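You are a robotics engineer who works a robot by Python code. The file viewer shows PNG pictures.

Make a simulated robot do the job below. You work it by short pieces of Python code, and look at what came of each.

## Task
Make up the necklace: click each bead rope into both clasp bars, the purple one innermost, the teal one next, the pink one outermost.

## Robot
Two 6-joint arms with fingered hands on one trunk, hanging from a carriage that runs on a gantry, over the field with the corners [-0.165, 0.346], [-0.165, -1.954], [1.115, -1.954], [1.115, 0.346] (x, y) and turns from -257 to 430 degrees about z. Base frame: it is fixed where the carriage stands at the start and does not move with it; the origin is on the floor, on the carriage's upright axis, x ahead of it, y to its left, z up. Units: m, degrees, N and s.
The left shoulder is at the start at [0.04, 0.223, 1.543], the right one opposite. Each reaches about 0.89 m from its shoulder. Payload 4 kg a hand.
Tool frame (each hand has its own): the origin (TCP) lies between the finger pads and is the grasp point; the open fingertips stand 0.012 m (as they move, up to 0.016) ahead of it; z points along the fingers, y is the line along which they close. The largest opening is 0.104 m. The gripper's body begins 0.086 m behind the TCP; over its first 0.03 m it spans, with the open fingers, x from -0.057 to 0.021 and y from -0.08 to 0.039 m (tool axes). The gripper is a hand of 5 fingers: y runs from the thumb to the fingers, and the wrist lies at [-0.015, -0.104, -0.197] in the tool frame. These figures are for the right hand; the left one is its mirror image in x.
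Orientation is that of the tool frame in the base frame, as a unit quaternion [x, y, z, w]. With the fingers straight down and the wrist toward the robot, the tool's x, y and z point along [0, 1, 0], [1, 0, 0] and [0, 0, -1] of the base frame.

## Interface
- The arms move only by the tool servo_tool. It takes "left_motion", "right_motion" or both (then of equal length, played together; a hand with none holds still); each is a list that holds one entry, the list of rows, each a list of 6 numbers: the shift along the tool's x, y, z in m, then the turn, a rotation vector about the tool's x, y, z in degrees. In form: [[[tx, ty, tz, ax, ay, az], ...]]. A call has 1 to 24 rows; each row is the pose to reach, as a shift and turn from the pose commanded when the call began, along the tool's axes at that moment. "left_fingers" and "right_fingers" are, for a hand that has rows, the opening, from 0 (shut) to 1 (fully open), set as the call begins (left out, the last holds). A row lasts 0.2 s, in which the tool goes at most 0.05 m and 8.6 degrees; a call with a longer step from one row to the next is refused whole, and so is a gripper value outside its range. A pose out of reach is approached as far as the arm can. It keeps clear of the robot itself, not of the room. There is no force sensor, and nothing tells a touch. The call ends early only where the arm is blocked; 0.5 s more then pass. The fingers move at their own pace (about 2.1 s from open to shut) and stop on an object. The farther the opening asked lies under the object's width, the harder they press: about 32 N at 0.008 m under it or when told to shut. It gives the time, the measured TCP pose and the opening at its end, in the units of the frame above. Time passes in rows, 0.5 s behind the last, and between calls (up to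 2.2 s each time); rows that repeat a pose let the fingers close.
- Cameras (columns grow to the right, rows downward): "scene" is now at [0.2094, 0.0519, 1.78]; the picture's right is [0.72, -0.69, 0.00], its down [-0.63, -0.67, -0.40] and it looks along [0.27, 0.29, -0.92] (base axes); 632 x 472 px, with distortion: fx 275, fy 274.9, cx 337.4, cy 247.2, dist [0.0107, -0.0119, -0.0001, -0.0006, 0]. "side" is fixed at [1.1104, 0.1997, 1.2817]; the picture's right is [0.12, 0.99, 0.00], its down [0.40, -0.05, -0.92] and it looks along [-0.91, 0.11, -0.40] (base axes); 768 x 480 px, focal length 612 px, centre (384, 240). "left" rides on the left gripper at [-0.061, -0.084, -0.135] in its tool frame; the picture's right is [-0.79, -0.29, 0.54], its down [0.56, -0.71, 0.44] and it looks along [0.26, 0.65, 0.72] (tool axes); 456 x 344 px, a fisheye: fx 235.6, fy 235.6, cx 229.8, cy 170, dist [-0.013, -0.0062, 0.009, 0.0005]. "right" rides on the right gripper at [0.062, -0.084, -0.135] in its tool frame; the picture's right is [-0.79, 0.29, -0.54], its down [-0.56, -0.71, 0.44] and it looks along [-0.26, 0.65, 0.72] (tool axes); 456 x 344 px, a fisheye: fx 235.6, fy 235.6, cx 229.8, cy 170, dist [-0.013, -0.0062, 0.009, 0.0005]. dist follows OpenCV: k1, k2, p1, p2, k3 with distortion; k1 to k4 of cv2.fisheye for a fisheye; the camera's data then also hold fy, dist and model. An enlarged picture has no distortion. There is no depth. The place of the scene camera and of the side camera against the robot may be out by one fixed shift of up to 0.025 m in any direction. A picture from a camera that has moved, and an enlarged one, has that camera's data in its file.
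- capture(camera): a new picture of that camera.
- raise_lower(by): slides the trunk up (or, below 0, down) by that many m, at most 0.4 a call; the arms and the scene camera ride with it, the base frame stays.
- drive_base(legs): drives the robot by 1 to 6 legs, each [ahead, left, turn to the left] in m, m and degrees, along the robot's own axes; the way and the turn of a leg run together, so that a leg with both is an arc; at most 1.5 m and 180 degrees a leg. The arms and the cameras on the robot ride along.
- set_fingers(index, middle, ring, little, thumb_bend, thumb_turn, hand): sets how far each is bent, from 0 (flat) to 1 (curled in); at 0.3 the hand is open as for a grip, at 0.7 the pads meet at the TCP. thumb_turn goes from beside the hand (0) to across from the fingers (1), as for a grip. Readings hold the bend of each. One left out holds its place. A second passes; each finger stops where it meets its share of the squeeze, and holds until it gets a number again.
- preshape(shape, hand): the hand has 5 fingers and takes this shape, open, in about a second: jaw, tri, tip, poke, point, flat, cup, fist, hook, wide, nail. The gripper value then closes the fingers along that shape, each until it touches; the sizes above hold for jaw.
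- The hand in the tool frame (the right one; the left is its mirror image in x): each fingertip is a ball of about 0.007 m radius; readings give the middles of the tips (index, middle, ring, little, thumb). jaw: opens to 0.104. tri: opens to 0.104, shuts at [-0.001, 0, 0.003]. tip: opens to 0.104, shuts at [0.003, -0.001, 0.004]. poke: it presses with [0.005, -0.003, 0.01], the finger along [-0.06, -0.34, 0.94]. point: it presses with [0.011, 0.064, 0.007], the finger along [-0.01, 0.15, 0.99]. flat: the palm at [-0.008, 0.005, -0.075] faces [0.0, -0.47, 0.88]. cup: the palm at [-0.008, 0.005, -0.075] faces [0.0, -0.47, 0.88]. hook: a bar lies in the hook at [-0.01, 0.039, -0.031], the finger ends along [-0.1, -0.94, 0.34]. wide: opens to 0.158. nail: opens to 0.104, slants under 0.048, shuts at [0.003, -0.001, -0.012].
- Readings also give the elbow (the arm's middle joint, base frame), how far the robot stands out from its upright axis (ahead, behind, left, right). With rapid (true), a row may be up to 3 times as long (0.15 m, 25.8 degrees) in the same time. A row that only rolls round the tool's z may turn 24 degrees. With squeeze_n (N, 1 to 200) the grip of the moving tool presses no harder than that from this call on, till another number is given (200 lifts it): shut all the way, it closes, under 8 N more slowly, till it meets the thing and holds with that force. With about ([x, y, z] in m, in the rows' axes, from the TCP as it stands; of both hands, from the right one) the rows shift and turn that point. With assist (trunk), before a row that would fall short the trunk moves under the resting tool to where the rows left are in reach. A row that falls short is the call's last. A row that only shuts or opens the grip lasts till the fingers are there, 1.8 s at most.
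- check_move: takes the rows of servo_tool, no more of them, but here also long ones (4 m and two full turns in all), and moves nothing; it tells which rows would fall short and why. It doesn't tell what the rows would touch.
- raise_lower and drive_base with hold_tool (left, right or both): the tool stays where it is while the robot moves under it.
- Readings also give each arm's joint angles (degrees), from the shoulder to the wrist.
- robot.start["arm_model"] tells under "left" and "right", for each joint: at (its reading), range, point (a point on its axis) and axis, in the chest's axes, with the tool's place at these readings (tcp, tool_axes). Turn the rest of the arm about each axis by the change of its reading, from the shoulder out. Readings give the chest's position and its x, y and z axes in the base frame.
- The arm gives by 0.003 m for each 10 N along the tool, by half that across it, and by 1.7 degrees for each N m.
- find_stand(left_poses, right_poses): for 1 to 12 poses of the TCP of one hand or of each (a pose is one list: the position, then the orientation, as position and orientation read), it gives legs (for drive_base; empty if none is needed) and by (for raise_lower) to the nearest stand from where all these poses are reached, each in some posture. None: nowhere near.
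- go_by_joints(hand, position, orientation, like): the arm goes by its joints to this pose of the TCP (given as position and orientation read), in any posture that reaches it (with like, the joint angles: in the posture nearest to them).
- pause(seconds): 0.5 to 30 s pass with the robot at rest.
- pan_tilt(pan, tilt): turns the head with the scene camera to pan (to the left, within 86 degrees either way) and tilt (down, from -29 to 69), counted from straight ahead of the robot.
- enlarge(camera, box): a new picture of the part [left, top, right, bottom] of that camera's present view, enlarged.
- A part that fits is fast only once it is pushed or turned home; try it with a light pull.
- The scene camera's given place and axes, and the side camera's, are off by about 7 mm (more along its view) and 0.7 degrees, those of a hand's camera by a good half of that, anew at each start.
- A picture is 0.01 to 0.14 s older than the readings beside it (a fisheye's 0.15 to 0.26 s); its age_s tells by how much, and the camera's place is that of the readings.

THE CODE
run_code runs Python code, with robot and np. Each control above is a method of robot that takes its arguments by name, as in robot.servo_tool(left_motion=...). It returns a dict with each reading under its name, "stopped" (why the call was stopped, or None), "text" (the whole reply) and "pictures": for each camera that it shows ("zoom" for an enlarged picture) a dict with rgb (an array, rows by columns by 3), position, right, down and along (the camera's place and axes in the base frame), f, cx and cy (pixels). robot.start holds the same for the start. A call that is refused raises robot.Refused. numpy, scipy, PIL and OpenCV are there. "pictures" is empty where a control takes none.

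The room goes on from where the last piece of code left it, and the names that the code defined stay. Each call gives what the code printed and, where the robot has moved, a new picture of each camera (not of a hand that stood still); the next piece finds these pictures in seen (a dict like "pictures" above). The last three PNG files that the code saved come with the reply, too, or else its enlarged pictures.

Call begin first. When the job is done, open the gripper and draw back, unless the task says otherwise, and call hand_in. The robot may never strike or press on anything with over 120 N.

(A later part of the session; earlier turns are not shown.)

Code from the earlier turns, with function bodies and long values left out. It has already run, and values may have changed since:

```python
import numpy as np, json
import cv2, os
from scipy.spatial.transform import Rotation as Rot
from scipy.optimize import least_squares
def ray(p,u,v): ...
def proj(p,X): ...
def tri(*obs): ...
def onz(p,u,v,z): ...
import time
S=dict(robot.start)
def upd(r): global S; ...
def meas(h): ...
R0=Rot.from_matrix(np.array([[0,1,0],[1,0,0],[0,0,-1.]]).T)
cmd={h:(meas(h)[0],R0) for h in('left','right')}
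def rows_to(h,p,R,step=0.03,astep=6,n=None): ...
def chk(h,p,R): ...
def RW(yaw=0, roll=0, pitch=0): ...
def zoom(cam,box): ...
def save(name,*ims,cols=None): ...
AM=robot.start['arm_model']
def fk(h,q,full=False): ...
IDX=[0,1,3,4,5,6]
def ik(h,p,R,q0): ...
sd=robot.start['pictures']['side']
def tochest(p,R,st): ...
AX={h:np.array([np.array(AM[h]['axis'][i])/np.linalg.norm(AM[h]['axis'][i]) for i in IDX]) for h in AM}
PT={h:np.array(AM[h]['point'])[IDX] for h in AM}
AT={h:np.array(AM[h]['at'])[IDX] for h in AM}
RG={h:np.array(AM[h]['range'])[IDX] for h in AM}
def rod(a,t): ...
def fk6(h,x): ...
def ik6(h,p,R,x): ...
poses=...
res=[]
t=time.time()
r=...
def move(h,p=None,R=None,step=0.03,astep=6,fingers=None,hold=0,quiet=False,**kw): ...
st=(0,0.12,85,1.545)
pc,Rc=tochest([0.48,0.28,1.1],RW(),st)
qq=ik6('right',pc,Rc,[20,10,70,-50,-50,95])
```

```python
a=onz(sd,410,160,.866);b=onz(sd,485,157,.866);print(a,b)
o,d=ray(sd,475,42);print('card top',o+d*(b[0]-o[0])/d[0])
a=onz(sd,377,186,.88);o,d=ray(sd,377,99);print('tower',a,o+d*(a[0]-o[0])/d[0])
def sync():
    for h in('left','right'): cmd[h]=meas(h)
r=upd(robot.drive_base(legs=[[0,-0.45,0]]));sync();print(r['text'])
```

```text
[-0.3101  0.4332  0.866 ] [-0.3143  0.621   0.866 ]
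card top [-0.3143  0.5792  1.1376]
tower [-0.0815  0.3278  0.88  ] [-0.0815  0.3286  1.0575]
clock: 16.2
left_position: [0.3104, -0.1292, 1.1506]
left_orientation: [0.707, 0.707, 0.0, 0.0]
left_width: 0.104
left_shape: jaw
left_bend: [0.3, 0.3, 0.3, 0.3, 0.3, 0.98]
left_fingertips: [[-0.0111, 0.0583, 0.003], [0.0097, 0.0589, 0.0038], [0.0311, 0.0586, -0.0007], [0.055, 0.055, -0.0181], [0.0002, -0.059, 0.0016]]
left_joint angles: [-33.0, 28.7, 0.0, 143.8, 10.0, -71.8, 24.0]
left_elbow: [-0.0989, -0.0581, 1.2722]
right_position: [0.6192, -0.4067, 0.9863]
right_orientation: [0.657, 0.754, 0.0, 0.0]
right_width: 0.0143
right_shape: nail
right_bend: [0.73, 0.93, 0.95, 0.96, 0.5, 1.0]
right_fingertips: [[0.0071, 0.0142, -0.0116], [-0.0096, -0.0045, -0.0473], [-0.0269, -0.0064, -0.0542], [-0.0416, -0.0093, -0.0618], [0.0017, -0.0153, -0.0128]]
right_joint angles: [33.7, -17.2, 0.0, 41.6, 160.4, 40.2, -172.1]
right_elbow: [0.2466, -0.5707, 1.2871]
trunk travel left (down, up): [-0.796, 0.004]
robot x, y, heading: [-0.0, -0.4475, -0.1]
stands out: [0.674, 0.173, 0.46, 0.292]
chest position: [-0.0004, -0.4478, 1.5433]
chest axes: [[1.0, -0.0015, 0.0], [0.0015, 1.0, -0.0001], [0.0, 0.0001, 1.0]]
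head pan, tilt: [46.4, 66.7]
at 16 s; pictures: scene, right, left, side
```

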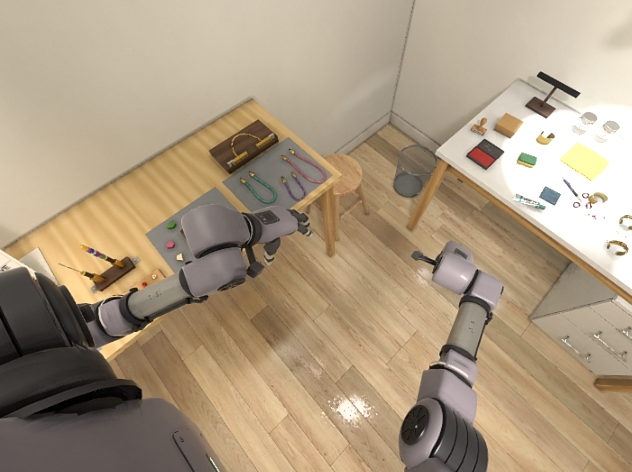

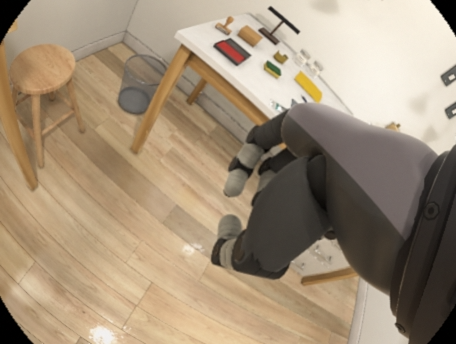

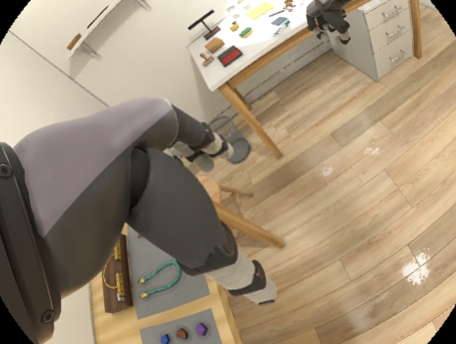

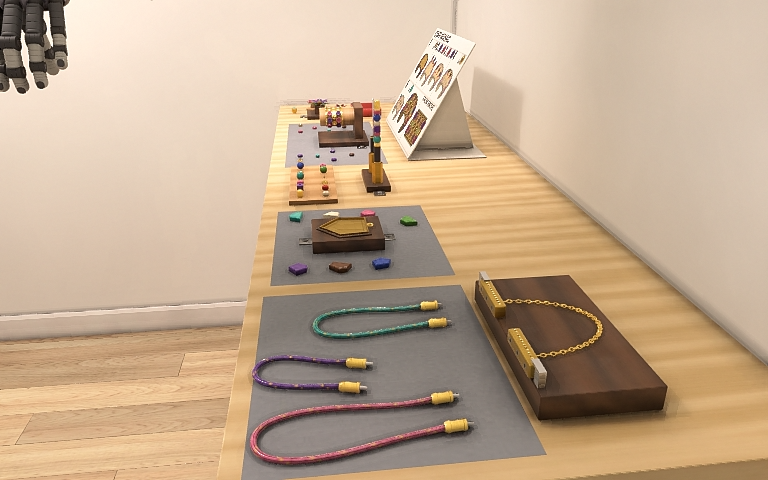

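```python
cp=np.array(S['chest position'])
pl=np.array([0.0,0.58,-0.39]);Rl=RW(yaw=45)
ql=ik6('left',pl,Rl,np.array(S['left_joint angles'])[IDX]);print(ql)
def gbj(h,p,R,q6):
    q7=np.zeros(7);q7[IDX]=q6
    r=upd(robot.go_by_joints(hand=h,position=list(map(float,p)),orientation=list(map(float,R.as_quat())),like=list(map(float,q7))))
    cmd[h]=(np.array(p,float),R); print(r['stopped'],S[h+'_position'],S[h+'_joint angles']); return r
if ql[1]<1e-3 and ql[2]>0: gbj('left',pl+cp,Rl,ql[0])
pc,Rc=tochest([0.50,0.26,1.07],RW(),st);qq=ik6('right',pc,Rc,[20,10,70,-50,-50,95]);print(pc,qq)
r=gbj('right',pc+cp,Rc,qq[0]);print(r['text'])
```

```text
(array([-116.8343,   39.7836,  145.3521,   15.4154,   -0.2011,   23.3014]), np.float64(1.5597104210578723), np.float64(-50.83427902097371))
[ 0.183  -0.4859 -0.475 ] (array([-49.4024,  40.8795, 127.5216,  -8.016 , -87.2483, 116.0786]), np.float64(3.6280081371585584e-07), np.float64(16.478371793051622))
None [0.1831, -0.9345, 1.069] [-49.3, 40.9, 0.0, 127.4, -7.8, -87.1, 116.2]
clock: 22.0
left_position: [0.3103, -0.1296, 1.1506]
left_orientation: [0.707, 0.707, 0.0, 0.0]
left_width: 0.104
left_shape: jaw
left_bend: [0.3, 0.3, 0.3, 0.3, 0.3, 0.98]
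left_fingertips: [[-0.0111, 0.0583, 0.003], [0.0097, 0.0589, 0.0038], [0.0311, 0.0586, -0.0007], [0.055, 0.055, -0.0181], [0.0002, -0.059, 0.0016]]
left_joint angles: [-33.0, 28.5, 0.0, 143.7, 9.9, -71.7, 23.9]
left_elbow: [-0.0971, -0.0605, 1.2747]
right_position: [0.1831, -0.9345, 1.069]
right_orientation: [0.999, 0.042, 0.001, -0.001]
right_width: 0.0143
right_shape: nail
right_bend: [0.73, 0.93, 0.95, 0.96, 0.5, 1.0]
right_fingertips: [[0.0071, 0.0142, -0.0116], [-0.0096, -0.0045, -0.0473], [-0.0269, -0.0064, -0.0542], [-0.0416, -0.0093, -0.0618], [0.0017, -0.0153, -0.0128]]
right_joint angles: [-49.3, 40.9, 0.0, 127.4, -7.8, -87.1, 116.2]
right_elbow: [-0.1386, -0.8973, 1.3476]
trunk travel left (down, up): [-0.796, 0.004]
robot x, y, heading: [-0.0003, -0.4486, -0.3]
stands out: [0.386, 0.214, 0.46, 0.542]
chest position: [-0.0014, -0.447, 1.545]
chest axes: [[1.0, -0.0015, 0.0], [0.0015, 1.0, 0.0001], [0.0, -0.0001, 1.0]]
head pan, tilt: [46.4, 66.7]
at 22 s; pictures: scene, right, side
```

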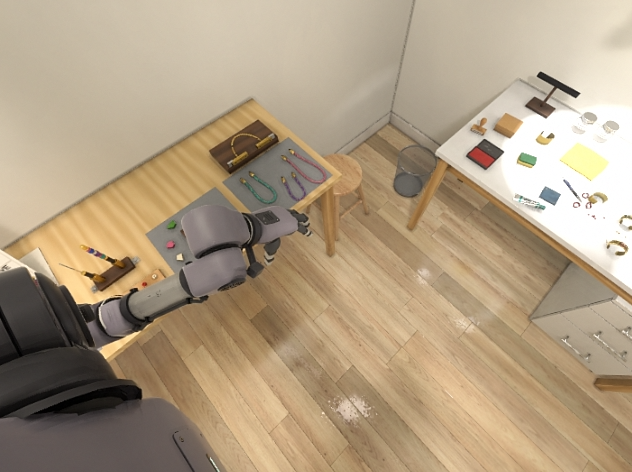

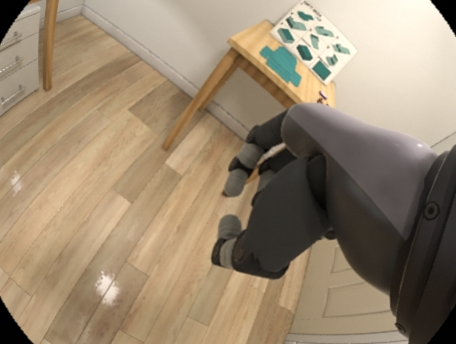

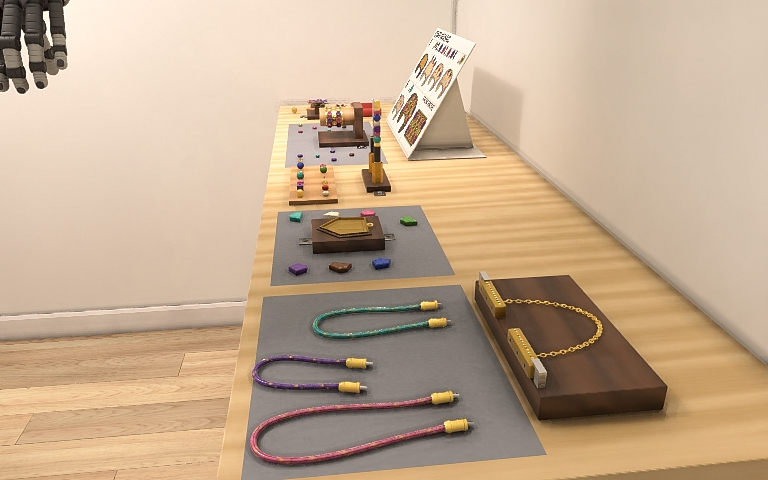

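```python
for q in([-60,60,90,0,-40,24],[-55,65,80,0,-40,24],[-50,70,70,0,-50,24],[-60,70,100,0,-60,24]):
    p,R,ax,pts=fk6('left',np.array(q,float));print(q,p+[0,0,1.545],pts[2]+[0,0,1.545],pts[4]+[0,0,1.545],R[:,2])
```

```text
[-60, 60, 90, 0, -40, 24] [0.0792 0.7045 1.0006] [-0.0939  0.521   1.4328] [0.0943 0.5785 1.1848] [-0.4592  0.6869 -0.5633]
[-55, 65, 80, 0, -40, 24] [0.1118 0.7933 1.045 ] [-0.0618  0.5348  1.4368] [0.1272 0.637  1.2043] [-0.4631  0.7713 -0.4366]
[-50, 70, 70, 0, -50, 24] [0.1149 0.8871 1.1367] [-0.0307  0.5463  1.4462] [0.159  0.6938 1.2401] [-0.5787  0.7982 -0.1675]
[-60, 70, 100, 0, -60, 24] [0.1488 0.7102 1.0752] [-0.0468  0.5463  1.46  ] [0.1658 0.5454 1.2255] [-0.4391  0.8233 -0.3598]
at 22 s; pictures: none, as the robot has not moved
```

```python
q=np.array([-58,80,95,0,-65,24.]);p,R,ax,pts=fk6('left',q);print(p+[0,0,1.545],pts[2]+[0,0,1.545],pts[4]+[0,0,1.545],R[:,2])
gbj('left',p+np.array(S['chest position']),Rot.from_matrix(R),q)
r=upd(robot.drive_base(legs=[[0,0,85]]));sync();print(r['text'])
r=upd(robot.pan_tilt(pan=-55,tilt=62))
```

```text
[0.2144 0.7719 1.1492] [0.0053 0.5618 1.4877] [0.2215 0.576  1.2569] [-0.3875  0.9093 -0.1514]
None [0.213, 0.3224, 1.148] [-59.2, 100.8, 0.0, 91.1, -160.2, 60.8, -154.3]
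clock: 30.7
left_position: [-0.7479, -0.1603, 1.1481]
left_orientation: [0.148, 0.744, -0.313, -0.572]
left_width: 0.1041
left_shape: jaw
left_bend: [0.3, 0.3, 0.3, 0.3, 0.3, 0.98]
left_fingertips: [[-0.0111, 0.0583, 0.003], [0.0097, 0.0589, 0.0038], [0.0311, 0.0586, -0.0007], [0.055, 0.055, -0.0181], [0.0002, -0.059, 0.0016]]
left_joint angles: [-59.4, 101.0, 0.0, 91.0, -160.1, 60.7, -154.1]
left_elbow: [-0.5461, -0.2859, 1.5493]
right_position: [0.501, -0.3105, 1.0684]
right_orientation: [0.711, 0.703, -0.001, 0.0]
right_width: 0.0143
right_shape: nail
right_bend: [0.73, 0.93, 0.95, 0.96, 0.5, 1.0]
right_fingertips: [[0.0071, 0.0142, -0.0116], [-0.0096, -0.0045, -0.0473], [-0.0269, -0.0064, -0.0542], [-0.0416, -0.0093, -0.0618], [0.0017, -0.0153, -0.0128]]
right_joint angles: [-49.3, 41.1, 0.0, 127.5, -7.6, -87.3, 116.2]
right_elbow: [0.4337, -0.6274, 1.3494]
trunk travel left (down, up): [-0.796, 0.004]
robot x, y, heading: [-0.0002, -0.4503, 84.4]
stands out: [0.322, 0.214, 0.806, 0.542]
chest position: [-0.0004, -0.4489, 1.5442]
chest axes: [[0.0969, 0.9953, 0.0], [-0.9953, 0.0969, 0.0], [0.0, 0.0, 1.0]]
head pan, tilt: [46.4, 66.7]
at 33 s; pictures: scene, right, left, side
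```

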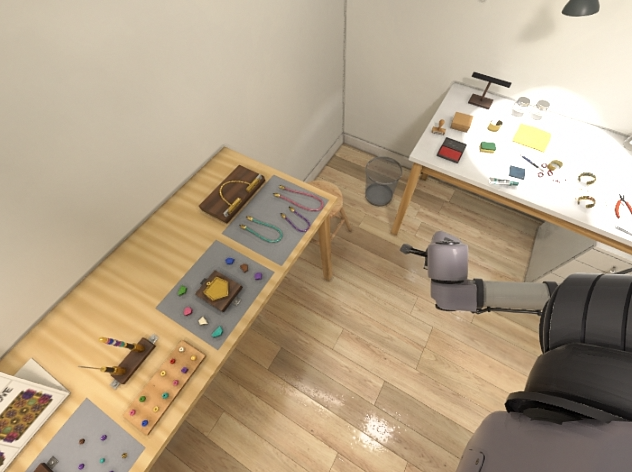

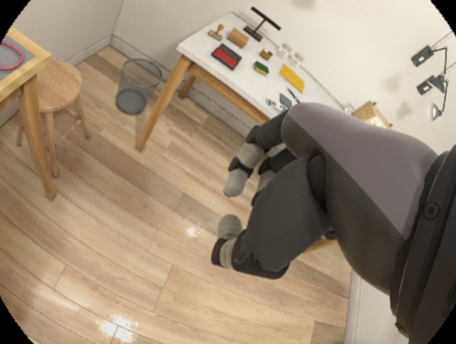

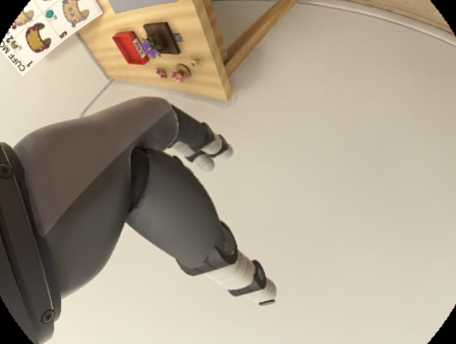

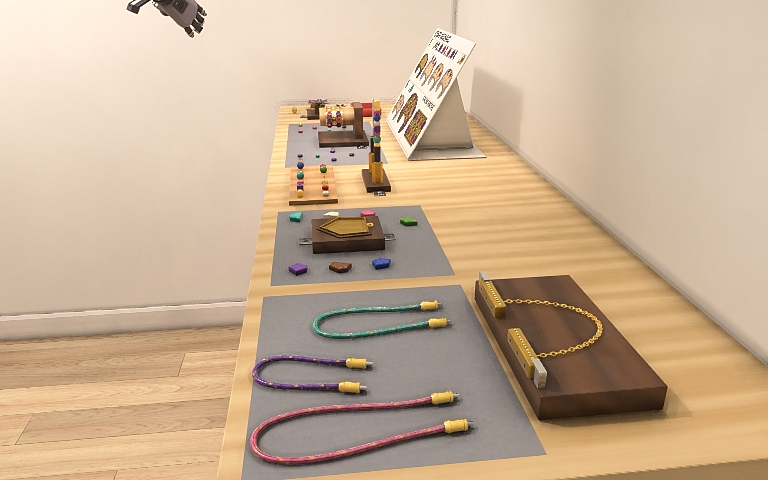

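```python
tp=cmd['left'][0]+[0,-0.12,0.04]
t=chk('left',tp,cmd['left'][1]);print(t)
if 'fall short' not in t: move('left',tp)
hd=np.radians(S['robot x, y, heading'][2]);d=np.array([0,0.12])-np.array(S['robot x, y, heading'][:2])
r=upd(robot.drive_base(legs=[[float(d@[np.cos(hd),np.sin(hd)]),float(d@[-np.sin(hd),np.cos(hd)]),0]]));sync();print(r['text'])
r=upd(robot.pan_tilt(pan=-55,tilt=60))
```

```text
left hand would fall short: row 1, 2, 3, 4, 5, 6 (row 1: the arm can't take that pose from this posture; short by 0.021 m and 0.0 degrees; the last pose is in reach with the trunk moved by -0.6 m; with assist the robot looks for a place from which the rows are in reach)
left fingertips at the last pose, as now bent (base frame): [[-0.755, -0.244, 1.142], [-0.762, -0.231, 1.158], [-0.765, -0.218, 1.174], [-0.755, -0.202, 1.197], [-0.741, -0.326, 1.225]]
clock: 36.2
left_position: [-0.7496, 0.401, 1.1473]
left_orientation: [0.148, 0.744, -0.313, -0.572]
left_width: 0.1041
left_shape: jaw
left_bend: [0.3, 0.3, 0.3, 0.3, 0.3, 0.98]
left_fingertips: [[-0.0111, 0.0583, 0.003], [0.0097, 0.0589, 0.0038], [0.0311, 0.0586, -0.0007], [0.055, 0.055, -0.0181], [0.0002, -0.059, 0.0016]]
left_joint angles: [-59.4, 101.0, 0.0, 91.0, -160.0, 60.8, -154.1]
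left_elbow: [-0.5502, 0.2776, 1.5509]
right_position: [0.5004, 0.2501, 1.0683]
right_orientation: [0.711, 0.703, -0.001, 0.0]
right_width: 0.0143
right_shape: nail
right_bend: [0.73, 0.93, 0.95, 0.96, 0.5, 1.0]
right_fingertips: [[0.0071, 0.0142, -0.0116], [-0.0096, -0.0045, -0.0473], [-0.0269, -0.0064, -0.0542], [-0.0416, -0.0093, -0.0618], [0.0017, -0.0153, -0.0128]]
right_joint angles: [-49.4, 41.2, 0.0, 127.5, -7.6, -87.2, 116.3]
right_elbow: [0.4318, -0.0633, 1.3497]
trunk travel left (down, up): [-0.796, 0.004]
robot x, y, heading: [-0.0041, 0.1127, 84.6]
stands out: [0.322, 0.214, 0.806, 0.542]
chest position: [-0.0019, 0.1149, 1.5437]
chest axes: [[0.0966, 0.9953, -0.0001], [-0.9953, 0.0966, 0.0001], [0.0001, 0.0, 1.0]]
head pan, tilt: [-55.1, 62.0]
at 37 s; pictures: scene, right, left, side
```

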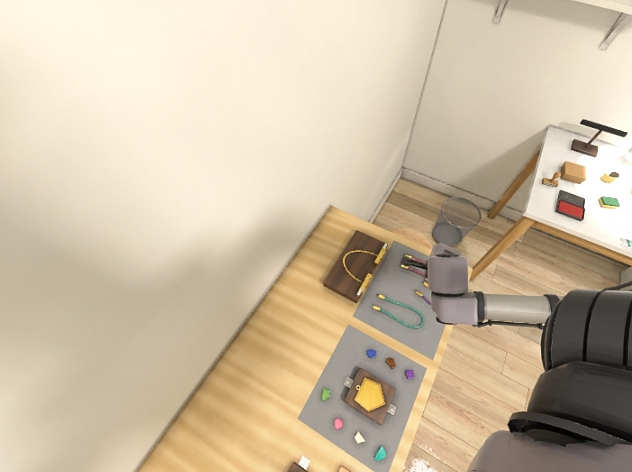

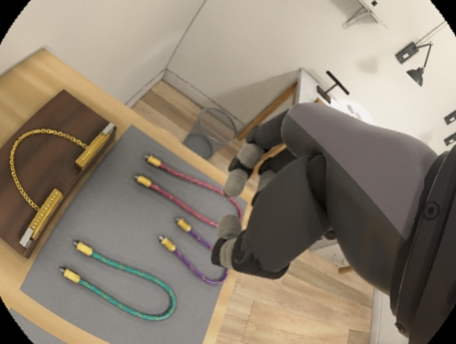

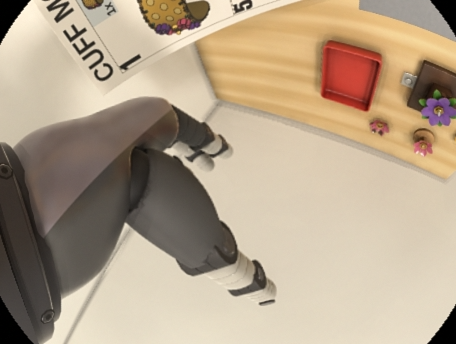

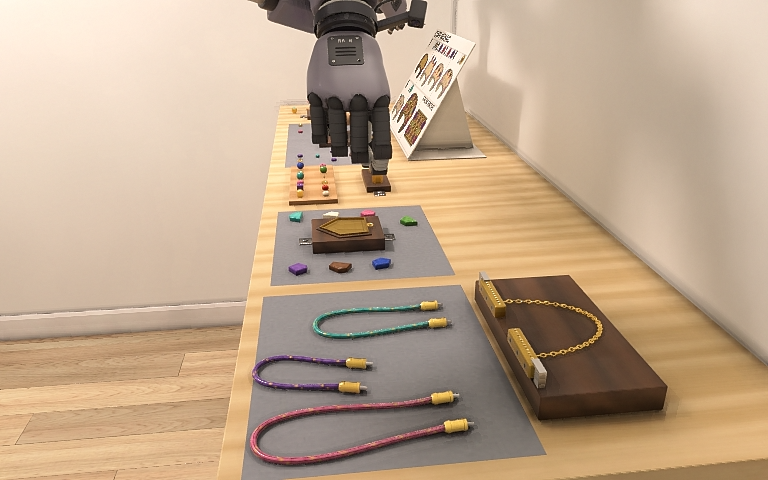

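```python
def cap(cam):
    r=upd(robot.capture(camera=cam)); return r['pictures'][cam]
CAMM={k:{a:b for a,b in p.items() if a!='rgb'} for k,p in robot.start['pictures'].items()}
SZ={'right':(456,344),'left':(456,344),'side':(768,480),'scene':(632,472)}
def zoomat(cam,X,mag=6,base=None):
    base=base or (CAMM['side'] if cam=='side' else cap(cam))
    u,v=proj(base,X)[0];W,H=SZ[cam];w,h=W/mag,H/mag
    l=np.clip(u-w/2,0,W-w);t=np.clip(v-h/2,0,H-h)
    z=dict(zoom(cam,[l,t,l+w,t+h])); z['cam']=cam
    z['tool']=meas('right');z['cmd']=cmd['right'];z['q']=list(S['right_joint angles'])
    return z
BL=np.array([0.455,0.408,0.906]);BR=np.array([0.574,0.409,0.906])
views=[]
def view(p,R):
    t=chk('right',p,R)
    if 'fall short' in t: print(t);return
    move('right',p,R,hold=2)
    b=cap('right')
    views.append((zoomat('right',BL,4,b),zoomat('right',BR,4,b)))
upd(robot.preshape(shape='tip',hand='right'))
move('right',[0.50,0.25,1.03],RW(),fingers=0.25)
view([0.46,0.27,0.97],RW(yaw=25))
view([0.52,0.30,0.96],RW(yaw=25,pitch=25))
view([0.58,0.28,0.97],RW(yaw=35,pitch=15,roll=-20))
for v in views: print({a:b for a,b in v[0].items() if a not in('rgb',)})
save('v',*[z for v in views for z in v],cols=2)
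```

```text
right at [0.4986 0.2513 1.0294] err mm [-1.4  1.3 -0.6] rot err [ 0.08  0.24 -0.08] w 0.067
right at [0.4587 0.2711 0.9702] err mm [-1.3  1.1  0.2] rot err [0.06 0.1  0.  ] w 0.0259
right at [0.5191 0.3025 0.9589] err mm [-0.9  2.5 -1.1] rot err [-0.    0.07 -0.05] w 0.026
right at [0.5786 0.2808 0.9694] err mm [-1.4  0.8 -0.6] rot err [ 0.25  0.19 -0.11] w 0.026
{'position': array([0.3565, 0.2917, 1.106 ]), 'right': array([ 0.5971, -0.5921,  0.5412]), 'down': array([-0.4037, -0.8048, -0.4352]), 'along': array([ 0.6932,  0.0414, -0.7196]), 'f': 632.9, 'cx': 617.4, 'cy': 387.8, 'age_s': 0.256, 'cam': 'right', 'tool': (array([0.4587, 0.2711, 0.9702]), Rotation.from_matrix(array([[-0.4227,  0.9063, -0.0017],
                            [ 0.9063,  0.4227,  0.0011],
                            [ 0.0017, -0.0011, -1.    ]]))), 'cmd': (array([0.46, 0.27, 0.97]), Rotation.from_matrix(array([[-0.4226,  0.9063,  0.    ],
                            [ 0.9063,  0.4226,  0.    ],
                            [-0.    ,  0.    , -1.    ]]))), 'q': [-42.7, 20.1, 0.0, 108.9, -25.3, -56.4, 87.4]}
{'position': array([0.4446, 0.2641, 1.1072]), 'right': array([ 0.663 , -0.7316,  0.1588]), 'down': array([-0.5021, -0.5919, -0.6305]), 'along': array([ 0.5553,  0.3383, -0.7597]), 'f': 587.0, 'cx': 646.3, 'cy': 99.8, 'age_s': 0.23, 'cam': 'right', 'tool': (array([0.5191, 0.3025, 0.9589]), Rotation.from_matrix(array([[-0.3817,  0.9067, -0.1794],
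                            [ 0.8218,  0.4218,  0.3831],
                            [ 0.4231, -0.0012, -0.9061]]))), 'cmd': (array([0.52, 0.3 , 0.96]), Rotation.from_matrix(array([[-0.383 ,  0.9063, -0.1786],
                            [ 0.8214,  0.4226,  0.383 ],
                            [ 0.4226, -0.    , -0.9063]]))), 'q': [-46.6, 37.0, 0.0, 89.5, -43.2, -20.2, 140.1]}
{'position': array([0.5426, 0.2769, 1.1352]), 'right': array([ 0.8728, -0.4505,  0.1879]), 'down': array([-0.3825, -0.8704, -0.31  ]), 'along': array([ 0.3032,  0.1987, -0.932 ]), 'f': 489.8, 'cx': 692.7, 'cy': 256.9, 'age_s': 0.256, 'cam': 'right', 'tool': (array([0.5786, 0.2808, 0.9694]), Rotation.from_matrix(array([[-0.5517,  0.719 , -0.4227],
                            [ 0.7912,  0.6116,  0.0078],
                            [ 0.2641, -0.3301, -0.9062]]))), 'cmd': (array([0.58, 0.28, 0.97]), Rotation.from_matrix(array([[-0.554 ,  0.719 , -0.4197],
                            [ 0.7912,  0.6115,  0.0031],
                            [ 0.2588, -0.3304, -0.9077]]))), 'q': [-48.4, 59.1, 0.0, 93.7, 41.9, -22.1, 68.1]}
at 44 s; pictures: scene, right, side, v.png
```

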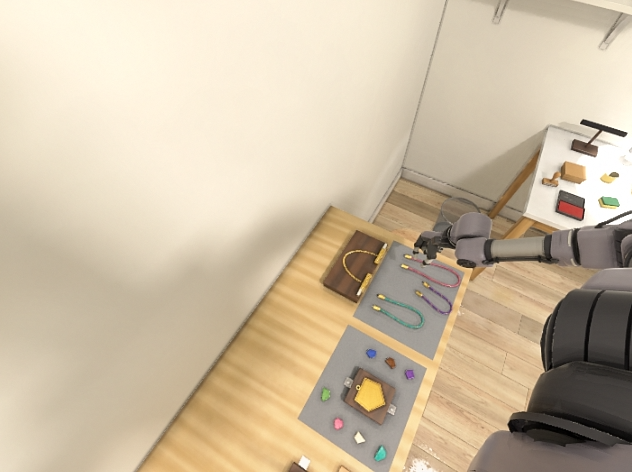

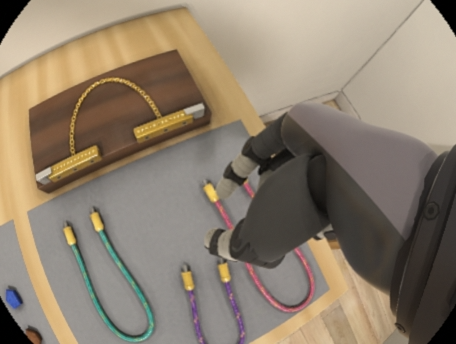

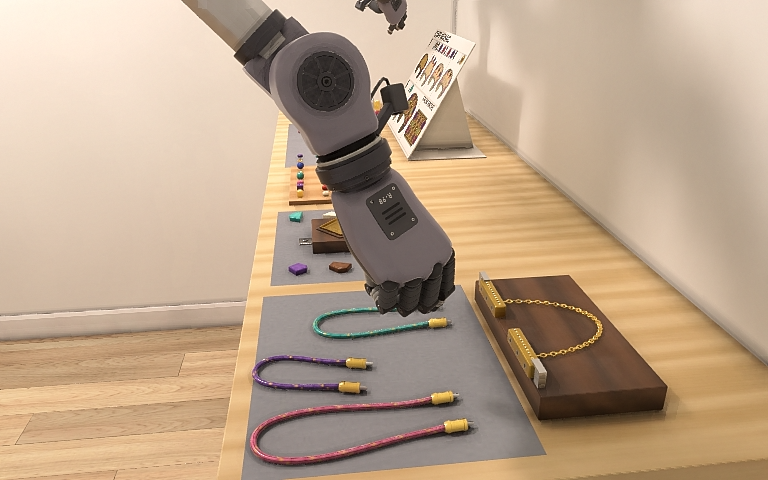

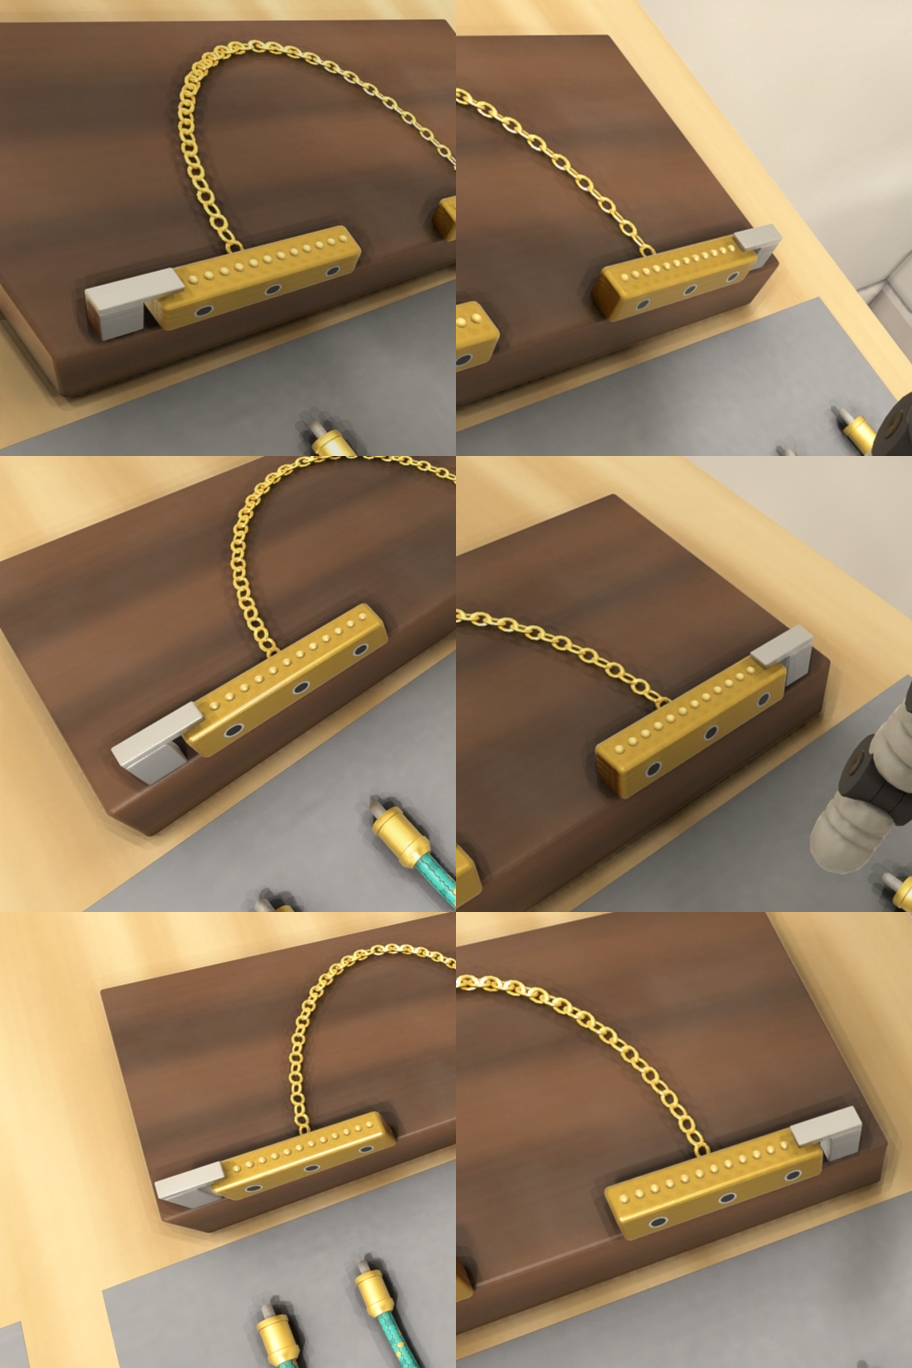

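```python
view([0.52,0.27,0.95],RW(yaw=10,pitch=35))
view([0.50,0.30,0.97],RW(yaw=10,roll=25,pitch=10))
view([0.50,0.25,0.97],RW(yaw=10,roll=35))
view([0.55,0.23,0.96],RW(yaw=0))
view([0.62,0.24,0.96],RW(yaw=10,roll=-30))
view([0.62,0.32,0.96],RW(yaw=45,pitch=25))
view([0.55,0.33,0.96],RW(yaw=15,pitch=25))
move('right',[0.52,0.25,1.0],RW())
from scipy import ndimage as ndi
def sockets(z):
    im=z['rgb'].astype(float);r,g,b=im[...,0],im[...,1],im[...,2]
    ratio=(b+1)/(r+1); yel=(ratio<0.5)&(g/(r+1)>0.68)
    m=ratio>0.72
    lab,n=ndi.label(m);out=[]
    for i in range(1,n+1):
        k=lab==i;a=k.sum()
        if a<25 or a>2500: continue
        ring=ndi.binary_dilation(k,iterations=4)&~ndi.binary_dilation(k,iterations=2)
        if yel[ring].mean()<0.65: continue
        if im[k].mean(1).min()>110: continue
        ys,xs=np.nonzero(k);out.append((xs.mean(),ys.mean(),a))
    return sorted(out)
for v in views: print([np.round(sockets(z),1).tolist() for z in v])
save('v',*[z for v in views[3:] for z in v],cols=4)
```

```text
right hand would fall short: row 6 (row 6: joint 6 at its end (1 is at the shoulder); short by 0.005 m and 4.0 degrees; another posture of the arm reaches the last pose; with assist the robot looks for a place from which the rows are in reach)
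right fingertips at the last pose, as now bent (base frame): [[0.537, 0.282, 0.951], [0.522, 0.236, 0.982], [0.522, 0.218, 0.98], [0.522, 0.2, 0.976], [0.498, 0.269, 0.947]]
right at [0.4984 0.3035 0.9703] err mm [-1.6  3.5  0.3] rot err [0.03 0.19 0.  ] w 0.026
right at [0.4992 0.2509 0.9695] err mm [-0.8  0.9 -0.5] rot err [0.05 0.14 0.06] w 0.026
right at [0.5497 0.2307 0.958 ] err mm [-0.3  0.7 -2. ] rot err [-0.08  0.08 -0.  ] w 0.026
right at [0.6196 0.2416 0.9601] err mm [-0.4  1.6  0.1] rot err [0.04 0.13 0.23] w 0.026
right at [0.619  0.3219 0.9609] err mm [-1.   1.9  0.9] rot err [0.28 0.01 0.02] w 0.026
right hand would fall short: row 1, 2, 3, 4, 5, 6 (row 1: the arm can't take that pose from this posture; short by 0.004 m and 2.0 degrees; another posture of the arm reaches the last pose; with assist the robot looks for a place from which the rows are in reach)
right fingertips at the last pose, as now bent (base frame): [[0.566, 0.344, 0.959], [0.553, 0.302, 0.998], [0.555, 0.284, 0.999], [0.556, 0.266, 0.998], [0.529, 0.327, 0.957]]
STOPPED None
clock: 54.0
left_position: [-0.7491, 0.4009, 1.1483]
left_orientation: [0.147, 0.744, -0.314, -0.571]
left_width: 0.1041
left_shape: jaw
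left_bend: [0.3, 0.3, 0.3, 0.3, 0.3, 0.98]
left_fingertips: [[-0.0111, 0.0583, 0.003], [0.0097, 0.0589, 0.0038], [0.0311, 0.0586, -0.0007], [0.055, 0.055, -0.0181], [0.0002, -0.059, 0.0016]]
left_joint angles: [-60.3, 101.9, 0.0, 90.9, -159.7, 60.6, -153.1]
left_elbow: [-0.5464, 0.2837, 1.5565]
right_position: [0.6183, 0.3202, 0.9602]
right_orientation: [0.38, 0.9, 0.083, -0.198]
right_width: 0.026
right_shape: tip
right_bend: [0.6, 0.93, 0.95, 0.96, 0.59, 1.0]
right_fingertips: [[0.007, 0.0192, 0.0038], [-0.0096, -0.0045, -0.0473], [-0.0269, -0.0064, -0.0542], [-0.0416, -0.0093, -0.0618], [-0.0005, -0.021, 0.003]]
right_joint angles: [-39.6, 48.7, 0.0, 80.2, 31.9, -1.1, 61.8]
right_elbow: [0.4704, -0.0124, 1.3457]
right hand out of reach, approached as far as the arm can: row 1 (row 1: the arm can't take that pose from this posture; short by 0.011 m and 5.0 degrees)
right joints allow a turn about the tool's z of: [0.0, 0.0]
trunk travel left (down, up): [-0.796, 0.004]
robot x, y, heading: [-0.0041, 0.1131, 84.6]
stands out: [0.323, 0.163, 0.806, 0.682]
chest position: [-0.0021, 0.1152, 1.5437]
chest axes: [[0.0966, 0.9953, -0.0002], [-0.9953, 0.0966, 0.0003], [0.0003, 0.0002, 1.0]]
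head pan, tilt: [-55.1, 59.9]
Traceback (most recent call last):
  File "code14", line 9, in <module>
    move('right',[0.52,0.25,1.0],RW())
    ~~~~^^^^^^^^^^^^^^^^^^^^^^^^^^^^^^
  File "code7", line 17, in move
    print('STOPPED',r['stopped']); print(r['text']); cmd[h]=meas(h); raise RuntimeError('stopped')
                                                                     ^^^^^^^^^^^^^^^^^^^^^^^^^^^^^
RuntimeError: stopped
at 54 s; pictures: scene, right, side, 072_zoom.png, 076_zoom.png, 077_zoom.png
```

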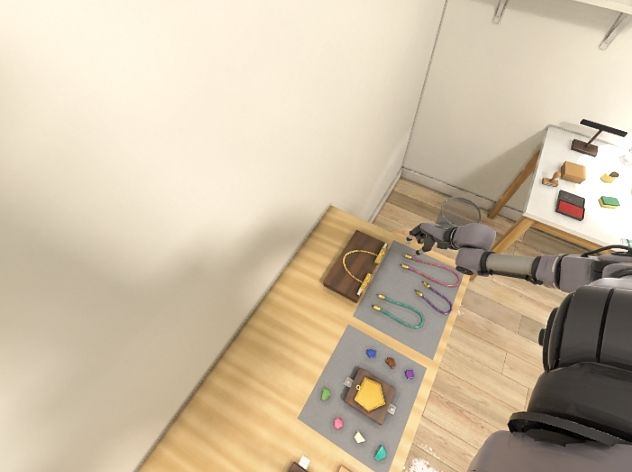

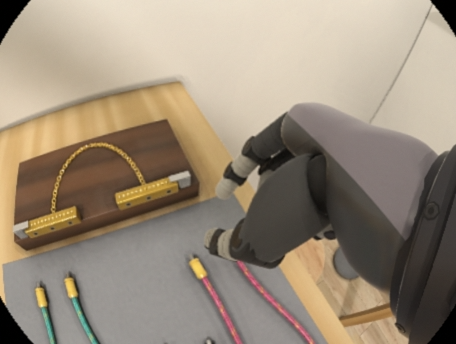

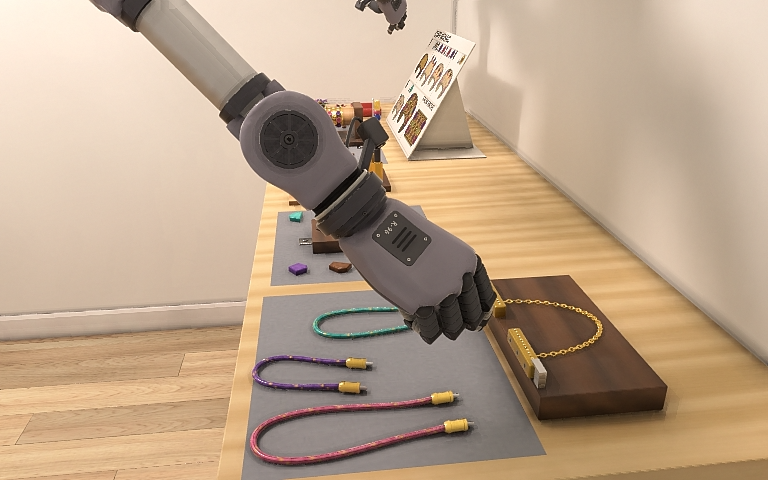

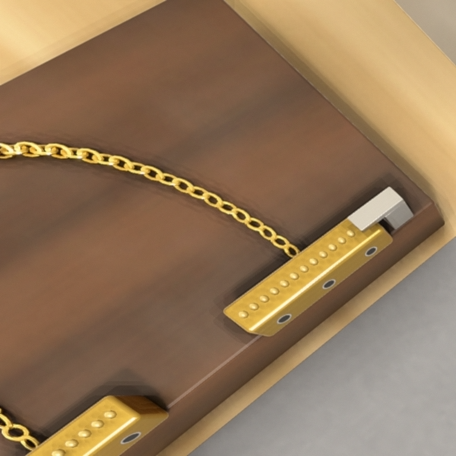

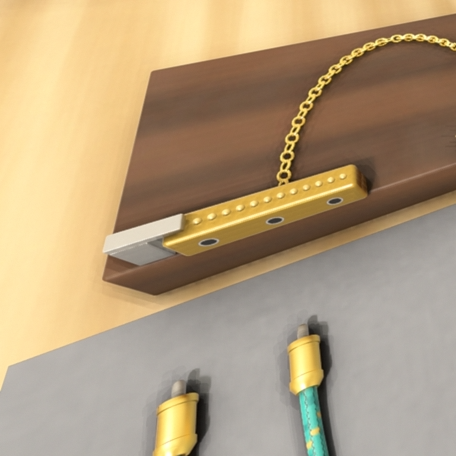

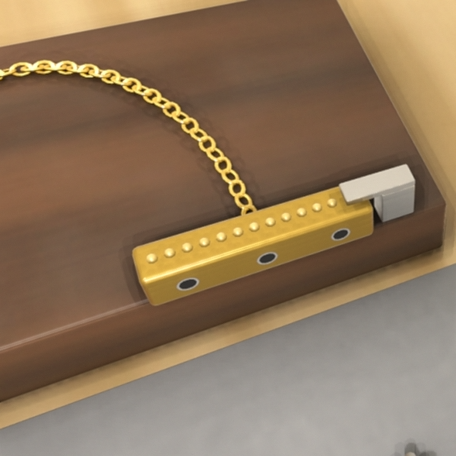

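```python
def chest():
    return np.array(S['chest position']),Rot.from_matrix(np.array(S['chest axes']).T)
def qnow(): return np.array(S['right_joint angles'])[IDX]
def ikw(p,R,q0=None):
    c,Rc=chest(); return ik6('right',Rc.inv().apply(np.array(p)-c),Rc.inv()*R,qnow() if q0 is None else q0)
def fkw(q):
    c,Rc=chest();p,R,_,_=fk6('right',np.array(q,float));return c+Rc.apply(p),Rc*Rot.from_matrix(R)
q=qnow();q[4]=-25;q[2]+=10
p,R=fkw(q);print(p,(R*R0.inv()).as_euler('ZXY',degrees=True))
p[2]=max(p[2],0.98)
print(chk('right',p,R))
```

```text
[0.5727 0.3038 0.9456] [39.4084 14.4384 13.6001]
every row is in reach
right fingertips at the last pose, as now bent (base frame): [[0.58, 0.321, 0.974], [0.591, 0.291, 1.023], [0.601, 0.277, 1.028], [0.611, 0.262, 1.031], [0.556, 0.289, 0.983]]
at 54 s; pictures: scene, side
```

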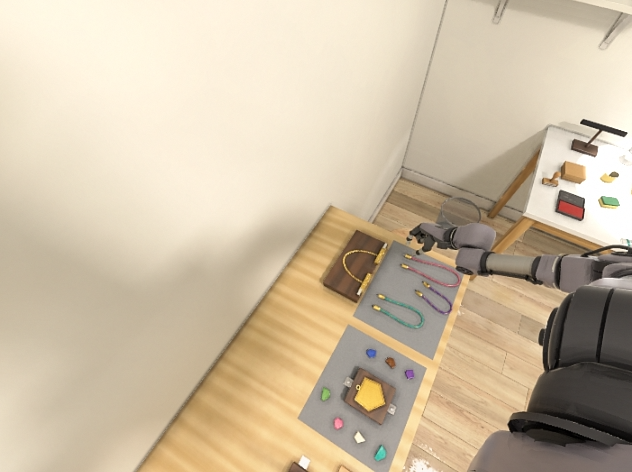

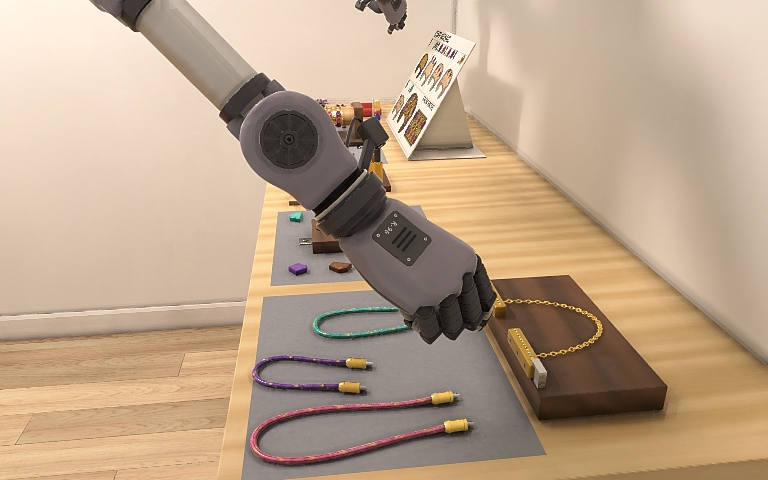

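```python
move('right',p,R)
move('right',[0.52,0.25,1.0],RW());print(qnow())
from scipy import ndimage as ndi
def sockets(z):
    im=z['rgb'].astype(float);r,g,b=im[...,0],im[...,1],im[...,2]
    ratio=(b+1)/(r+1); yel=(ratio<0.55)&(g/(r+1)>0.68)
    m=ratio>0.72
    lab,n=ndi.label(m);out=[]
    for i in range(1,n+1):
        k=lab==i;a=k.sum()
        if a<25 or a>2500: continue
        ring=ndi.binary_dilation(k,iterations=4)&~ndi.binary_dilation(k,iterations=2)
        if yel[ring].mean()<0.65: continue
        if im[k].mean(1).min()>110: continue
        ys,xs=np.nonzero(k);out.append((xs.mean(),ys.mean(),a))
    return sorted(out)
for v in views: print([np.round(sockets(z),1).tolist() for z in v])
```

```text
right at [0.5708 0.3039 0.9813] err mm [-1.9  0.1  1.3] rot err [-0.17 -0.05 -0.03] w 0.026
right at [0.5188 0.2489 1.0007] err mm [-1.2 -1.1  0.7] rot err [-0.32  0.16 -0.16] w 0.026
[-42.7  31.7 112.6 -13.  -76.5 109.4]
[[[203.6, 310.6, 130.0], [272.5, 289.3, 105.0], [332.4, 270.7, 85.0]], [[7.2, 359.4, 135.0], [186.6, 304.0, 78.0], [233.9, 289.5, 73.0], [276.3, 276.3, 65.0]]]
[[[233.5, 274.0, 164.0], [300.8, 231.2, 133.0], [360.2, 193.4, 113.0]], [[197.2, 312.9, 145.0], [254.7, 276.5, 122.0], [307.1, 243.1, 104.0]]]
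[[[253.2, 276.0, 81.0], [311.6, 255.7, 72.0], [366.0, 236.7, 64.0]], [[202.0, 309.7, 137.0], [271.3, 285.7, 122.0], [336.7, 262.9, 117.0]]]
[[[239.1, 280.8, 162.0], [308.8, 226.3, 101.0], [361.7, 185.1, 67.0]], [[40.6, 446.1, 203.0], [221.8, 305.3, 91.0], [262.9, 273.2, 76.0]]]
[[[96.4, 294.3, 339.0], [192.5, 269.5, 201.0], [360.7, 226.0, 60.0], [395.6, 217.1, 45.0], [424.3, 209.7, 32.0]], [[14.7, 358.0, 333.0], [228.6, 302.7, 104.0], [273.1, 291.3, 79.0], [309.8, 281.9, 58.0]]]
[[[51.9, 192.0, 263.0], [268.1, 53.9, 101.0], [316.9, 22.7, 79.0]], [[83.6, 454.1, 34.0], [277.9, 331.6, 84.0], [323.1, 302.7, 67.0], [361.7, 277.9, 51.0]]]
[[[52.4, 228.0, 138.0], [113.9, 180.3, 123.0], [274.9, 55.2, 87.0], [322.1, 18.6, 80.0]], [[130.4, 437.5, 111.0], [283.7, 318.4, 81.0], [328.6, 283.7, 74.0], [370.6, 250.9, 68.0]]]
[[[208.2, 241.9, 105.0], [274.5, 220.2, 90.0], [334.5, 200.7, 77.0]], [[187.5, 283.6, 193.0], [266.8, 257.9, 169.0], [340.4, 234.0, 148.0]]]
at 57 s; pictures: scene, right, side
```

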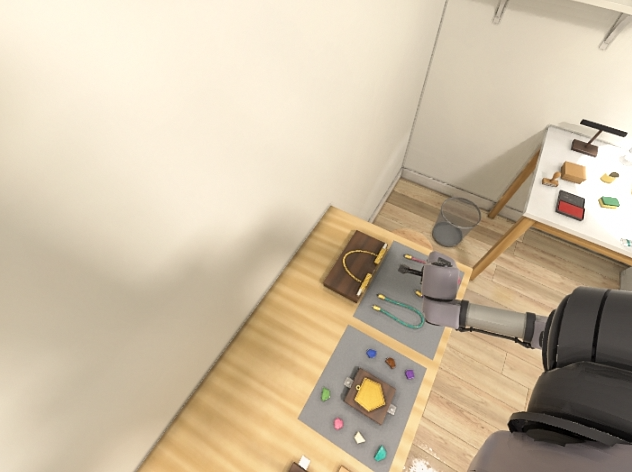

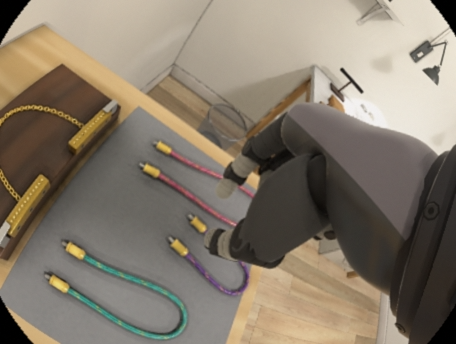

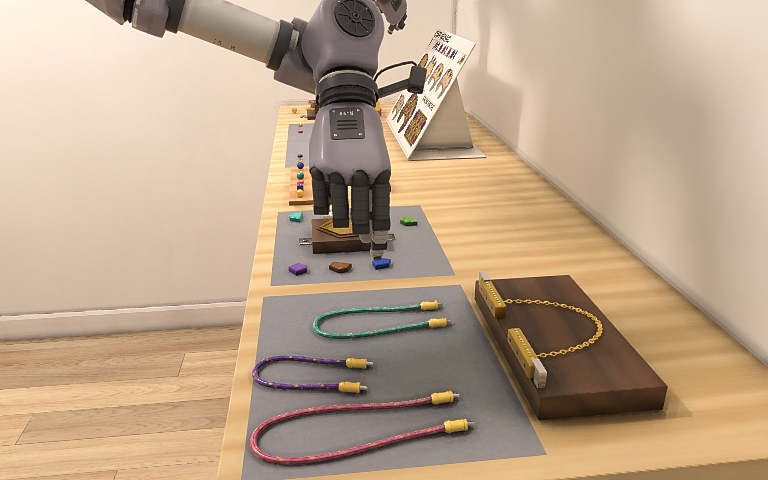

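```python
def camR(p): 
    M=np.array([p['right'],p['down'],p['along']]).T
    return Rot.from_matrix(M)
def setpose(p,pos,R):
    q=dict(p);M=R.as_matrix();q['position']=np.array(pos);q['right'],q['down'],q['along']=M.T;return q
def corr(p,x):
    R=camR(p);return setpose(p,p['position']+R.apply(x[:3]),R*Rot.from_rotvec(x[3:6]))
S0=np.array([[0.431,0.407,0.906],[0.455,0.407,0.906],[0.479,0.408,0.906],[0.55,0.409,0.906],[0.574,0.409,0.906],[0.598,0.41,0.906]])
# initial: triangulate from first three views
init=[]
for k in range(6):
    ob=[(v[k//3],*sockets(v[k//3])[-3:][k%3][:2]) for v in views[:3]]
    X,e=tri(*ob);init.append(X);print(X,e*1e3)
init=np.array(init)
obs=[]
for vi,v in enumerate(views):
    for z in v:
        pr=proj(z,init)
        for u,w,a in sockets(z):
            d=np.linalg.norm(pr-[u,w],axis=1);k=d.argmin()
            if d[k]<28 and 12<u<444 and 12<w<444: obs.append((vi,z,k,u,w))
print(len(obs))
def fit(obs,nv,sp=0.0007,sr=0.0015):
    def f(x):
        he=x[:6];P=x[6:24].reshape(6,3);N=x[24:].reshape(-1,6);r=[]
        for vi,z,k,u,w in obs:
            c=corr(z,he);t=z['tool'][0];dR=Rot.from_rotvec(N[vi,3:])
            c=setpose(c,t+N[vi,:3]+dR.apply(c['position']-t),dR*camR(c))
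            r+=list((proj(c,P[k])[0]-[u,w])/0.4)
        return np.r_[r,(N[:,:3]/sp).ravel(),(N[:,3:]/sr).ravel(),he[:3]/0.004,he[3:]/0.008]
    s=least_squares(f,np.r_[np.zeros(6),init.ravel(),np.zeros(6*nv)],x_scale=1e-3)
    cov=np.linalg.inv(s.jac.T@s.jac);return s,np.sqrt(np.diag(cov))
s,sg=fit(obs,len(views))
HE=s.x[:6];SK=s.x[6:24].reshape(6,3)
print('he',HE[:3]*1e3,np.degrees(HE[3:]),sg[:3]*1e3);print(SK,sg[6:9]*1e3);print(np.diff(SK,axis=0)*1e3)
print(s.x[24:].reshape(-1,6)*1e3);print('px rms',np.sqrt(np.mean(s.fun[:2*len(obs)]**2))*0.4)
for v in views: print((v[0]['tool'][0]-v[0]['cmd'][0])*1e3)
```

```text
[0.4321 0.4044 0.8871] [0.2402 0.391  0.6122]
[0.4562 0.4046 0.8871] [0.2639 0.3734 0.5994]
[0.4801 0.4045 0.8874] [0.3091 0.3236 0.5929]
[0.5519 0.4044 0.888 ] [0.5196 0.2354 0.5541]
[0.5758 0.4044 0.8881] [0.5696 0.2484 0.5348]
[0.5996 0.4044 0.8883] [0.6209 0.3168 0.5514]
52
he [ 0.1115  0.345  -4.1627] [-0.2766  0.0994  0.431 ] [1.064  1.1297 1.1014]
[[0.4294 0.4036 0.8885]
 [0.4536 0.4035 0.8885]
 [0.4778 0.4035 0.8884]
 [0.5503 0.4032 0.8884]
 [0.5745 0.403  0.8884]
 [0.5986 0.4029 0.8884]] [1.0547 1.0164 0.8294]
[[24.2038 -0.0693 -0.0642]
 [24.179  -0.0173 -0.063 ]
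 [72.5336 -0.343  -0.0032]
 [24.1421 -0.143   0.0381]
 [24.1503 -0.0898  0.0003]]
[[-0.4618 -0.5791 -0.732  -0.6608  0.5611 -0.099 ]
 [-0.0497 -0.059  -0.2981 -0.1638 -1.826   2.9267]
 [-0.7034 -0.4499  0.3972  0.0559  0.2816  1.1415]
 [-0.1197  0.5594  0.0258  0.2223 -0.1544  0.8643]
 [ 0.2878  0.9041  1.4691  1.3742  1.8816 -3.0681]
 [ 0.2086 -0.0614  1.3207  1.0157 -2.0617  3.0569]
 [-0.3789  1.1725 -1.0636 -0.4045 -0.6886 -0.9662]
 [ 1.2171 -1.4866 -1.119  -0.9048  1.4046 -3.395 ]]
px rms 0.17077194956309483
[-1.3  1.1  0.2]
[-0.9  2.5 -1.1]
[-1.4  0.8 -0.6]
[-1.6  3.5  0.3]
[-0.8  0.9 -0.5]
[-0.3  0.7 -2. ]
[-0.4  1.6  0.1]
[-1.   1.9  0.9]
at 57 s; pictures: none, as the robot has not moved
```

```python
def hcap(): return corr(cap('right'),HE)
def hzoom(X,mag=6,b=None):
    b=b or hcap()
    return corr(zoomat('right',X,mag,b),HE)
def toolpt(x): 
    p,R=meas('right');return p+R.apply(x)
# side camera correction from the sockets
zs=[zoomat('side',X+[0,0.005,0.018],6) for X in (SK[1],SK[4])]
print([sockets(z) for z in zs])
move('right',[0.53,0.27,0.92],RW(yaw=15),fingers=0.12,hold=4)
a=hzoom(toolpt([0.003,0,0]),5); b=zoomat('side',toolpt([0,0,-0.01])+[0,0.005,0.018],6)
print(S['right_fingertips'])
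upd(robot.preshape(shape='nail',hand='right'))
move('right',fingers=0.12,hold=4)
c=hzoom(toolpt([0.003,0,-0.005]),5); d=zoomat('side',toolpt([0,0,-0.01])+[0,0.005,0.018],6)
print(S['right_fingertips'])
save('v',a,b,c,d,cols=2)
```

```text
[[(np.float64(348.939226519337), np.float64(186.52486187845304), np.int64(181)), (np.float64(379.89340101522845), np.float64(240.7715736040609), np.int64(197)), (np.float64(412.4739336492891), np.float64(298.33649289099526), np.int64(211))], [(np.float64(343.0747330960854), np.float64(169.54804270462634), np.int64(281)), (np.float64(384.8273615635179), np.float64(243.28664495114006), np.int64(307)), (np.float64(429.49560117302053), np.float64(322.3724340175953), np.int64(341))]]
right at [0.5278 0.2689 0.9196] err mm [-2.2 -1.1 -0.4] rot err [-0.05 -0.25 -0.05] w 0.0104
[[0.0069, 0.0122, 0.0052], [-0.0096, -0.0045, -0.0473], [-0.0269, -0.0064, -0.0542], [-0.0416, -0.0093, -0.0618], [0.0004, -0.0144, 0.0031]]
right at [0.5278 0.2688 0.9197] err mm [-2.2 -1.2 -0.3] rot err [-0.14 -0.18 -0.05] w 0.0126
[[0.0066, 0.0119, -0.0114], [-0.0096, -0.0045, -0.0473], [-0.0269, -0.0064, -0.0542], [-0.0416, -0.0093, -0.0618], [0.0012, -0.0139, -0.013]]
at 63 s; pictures: scene, right, side, v.png
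```

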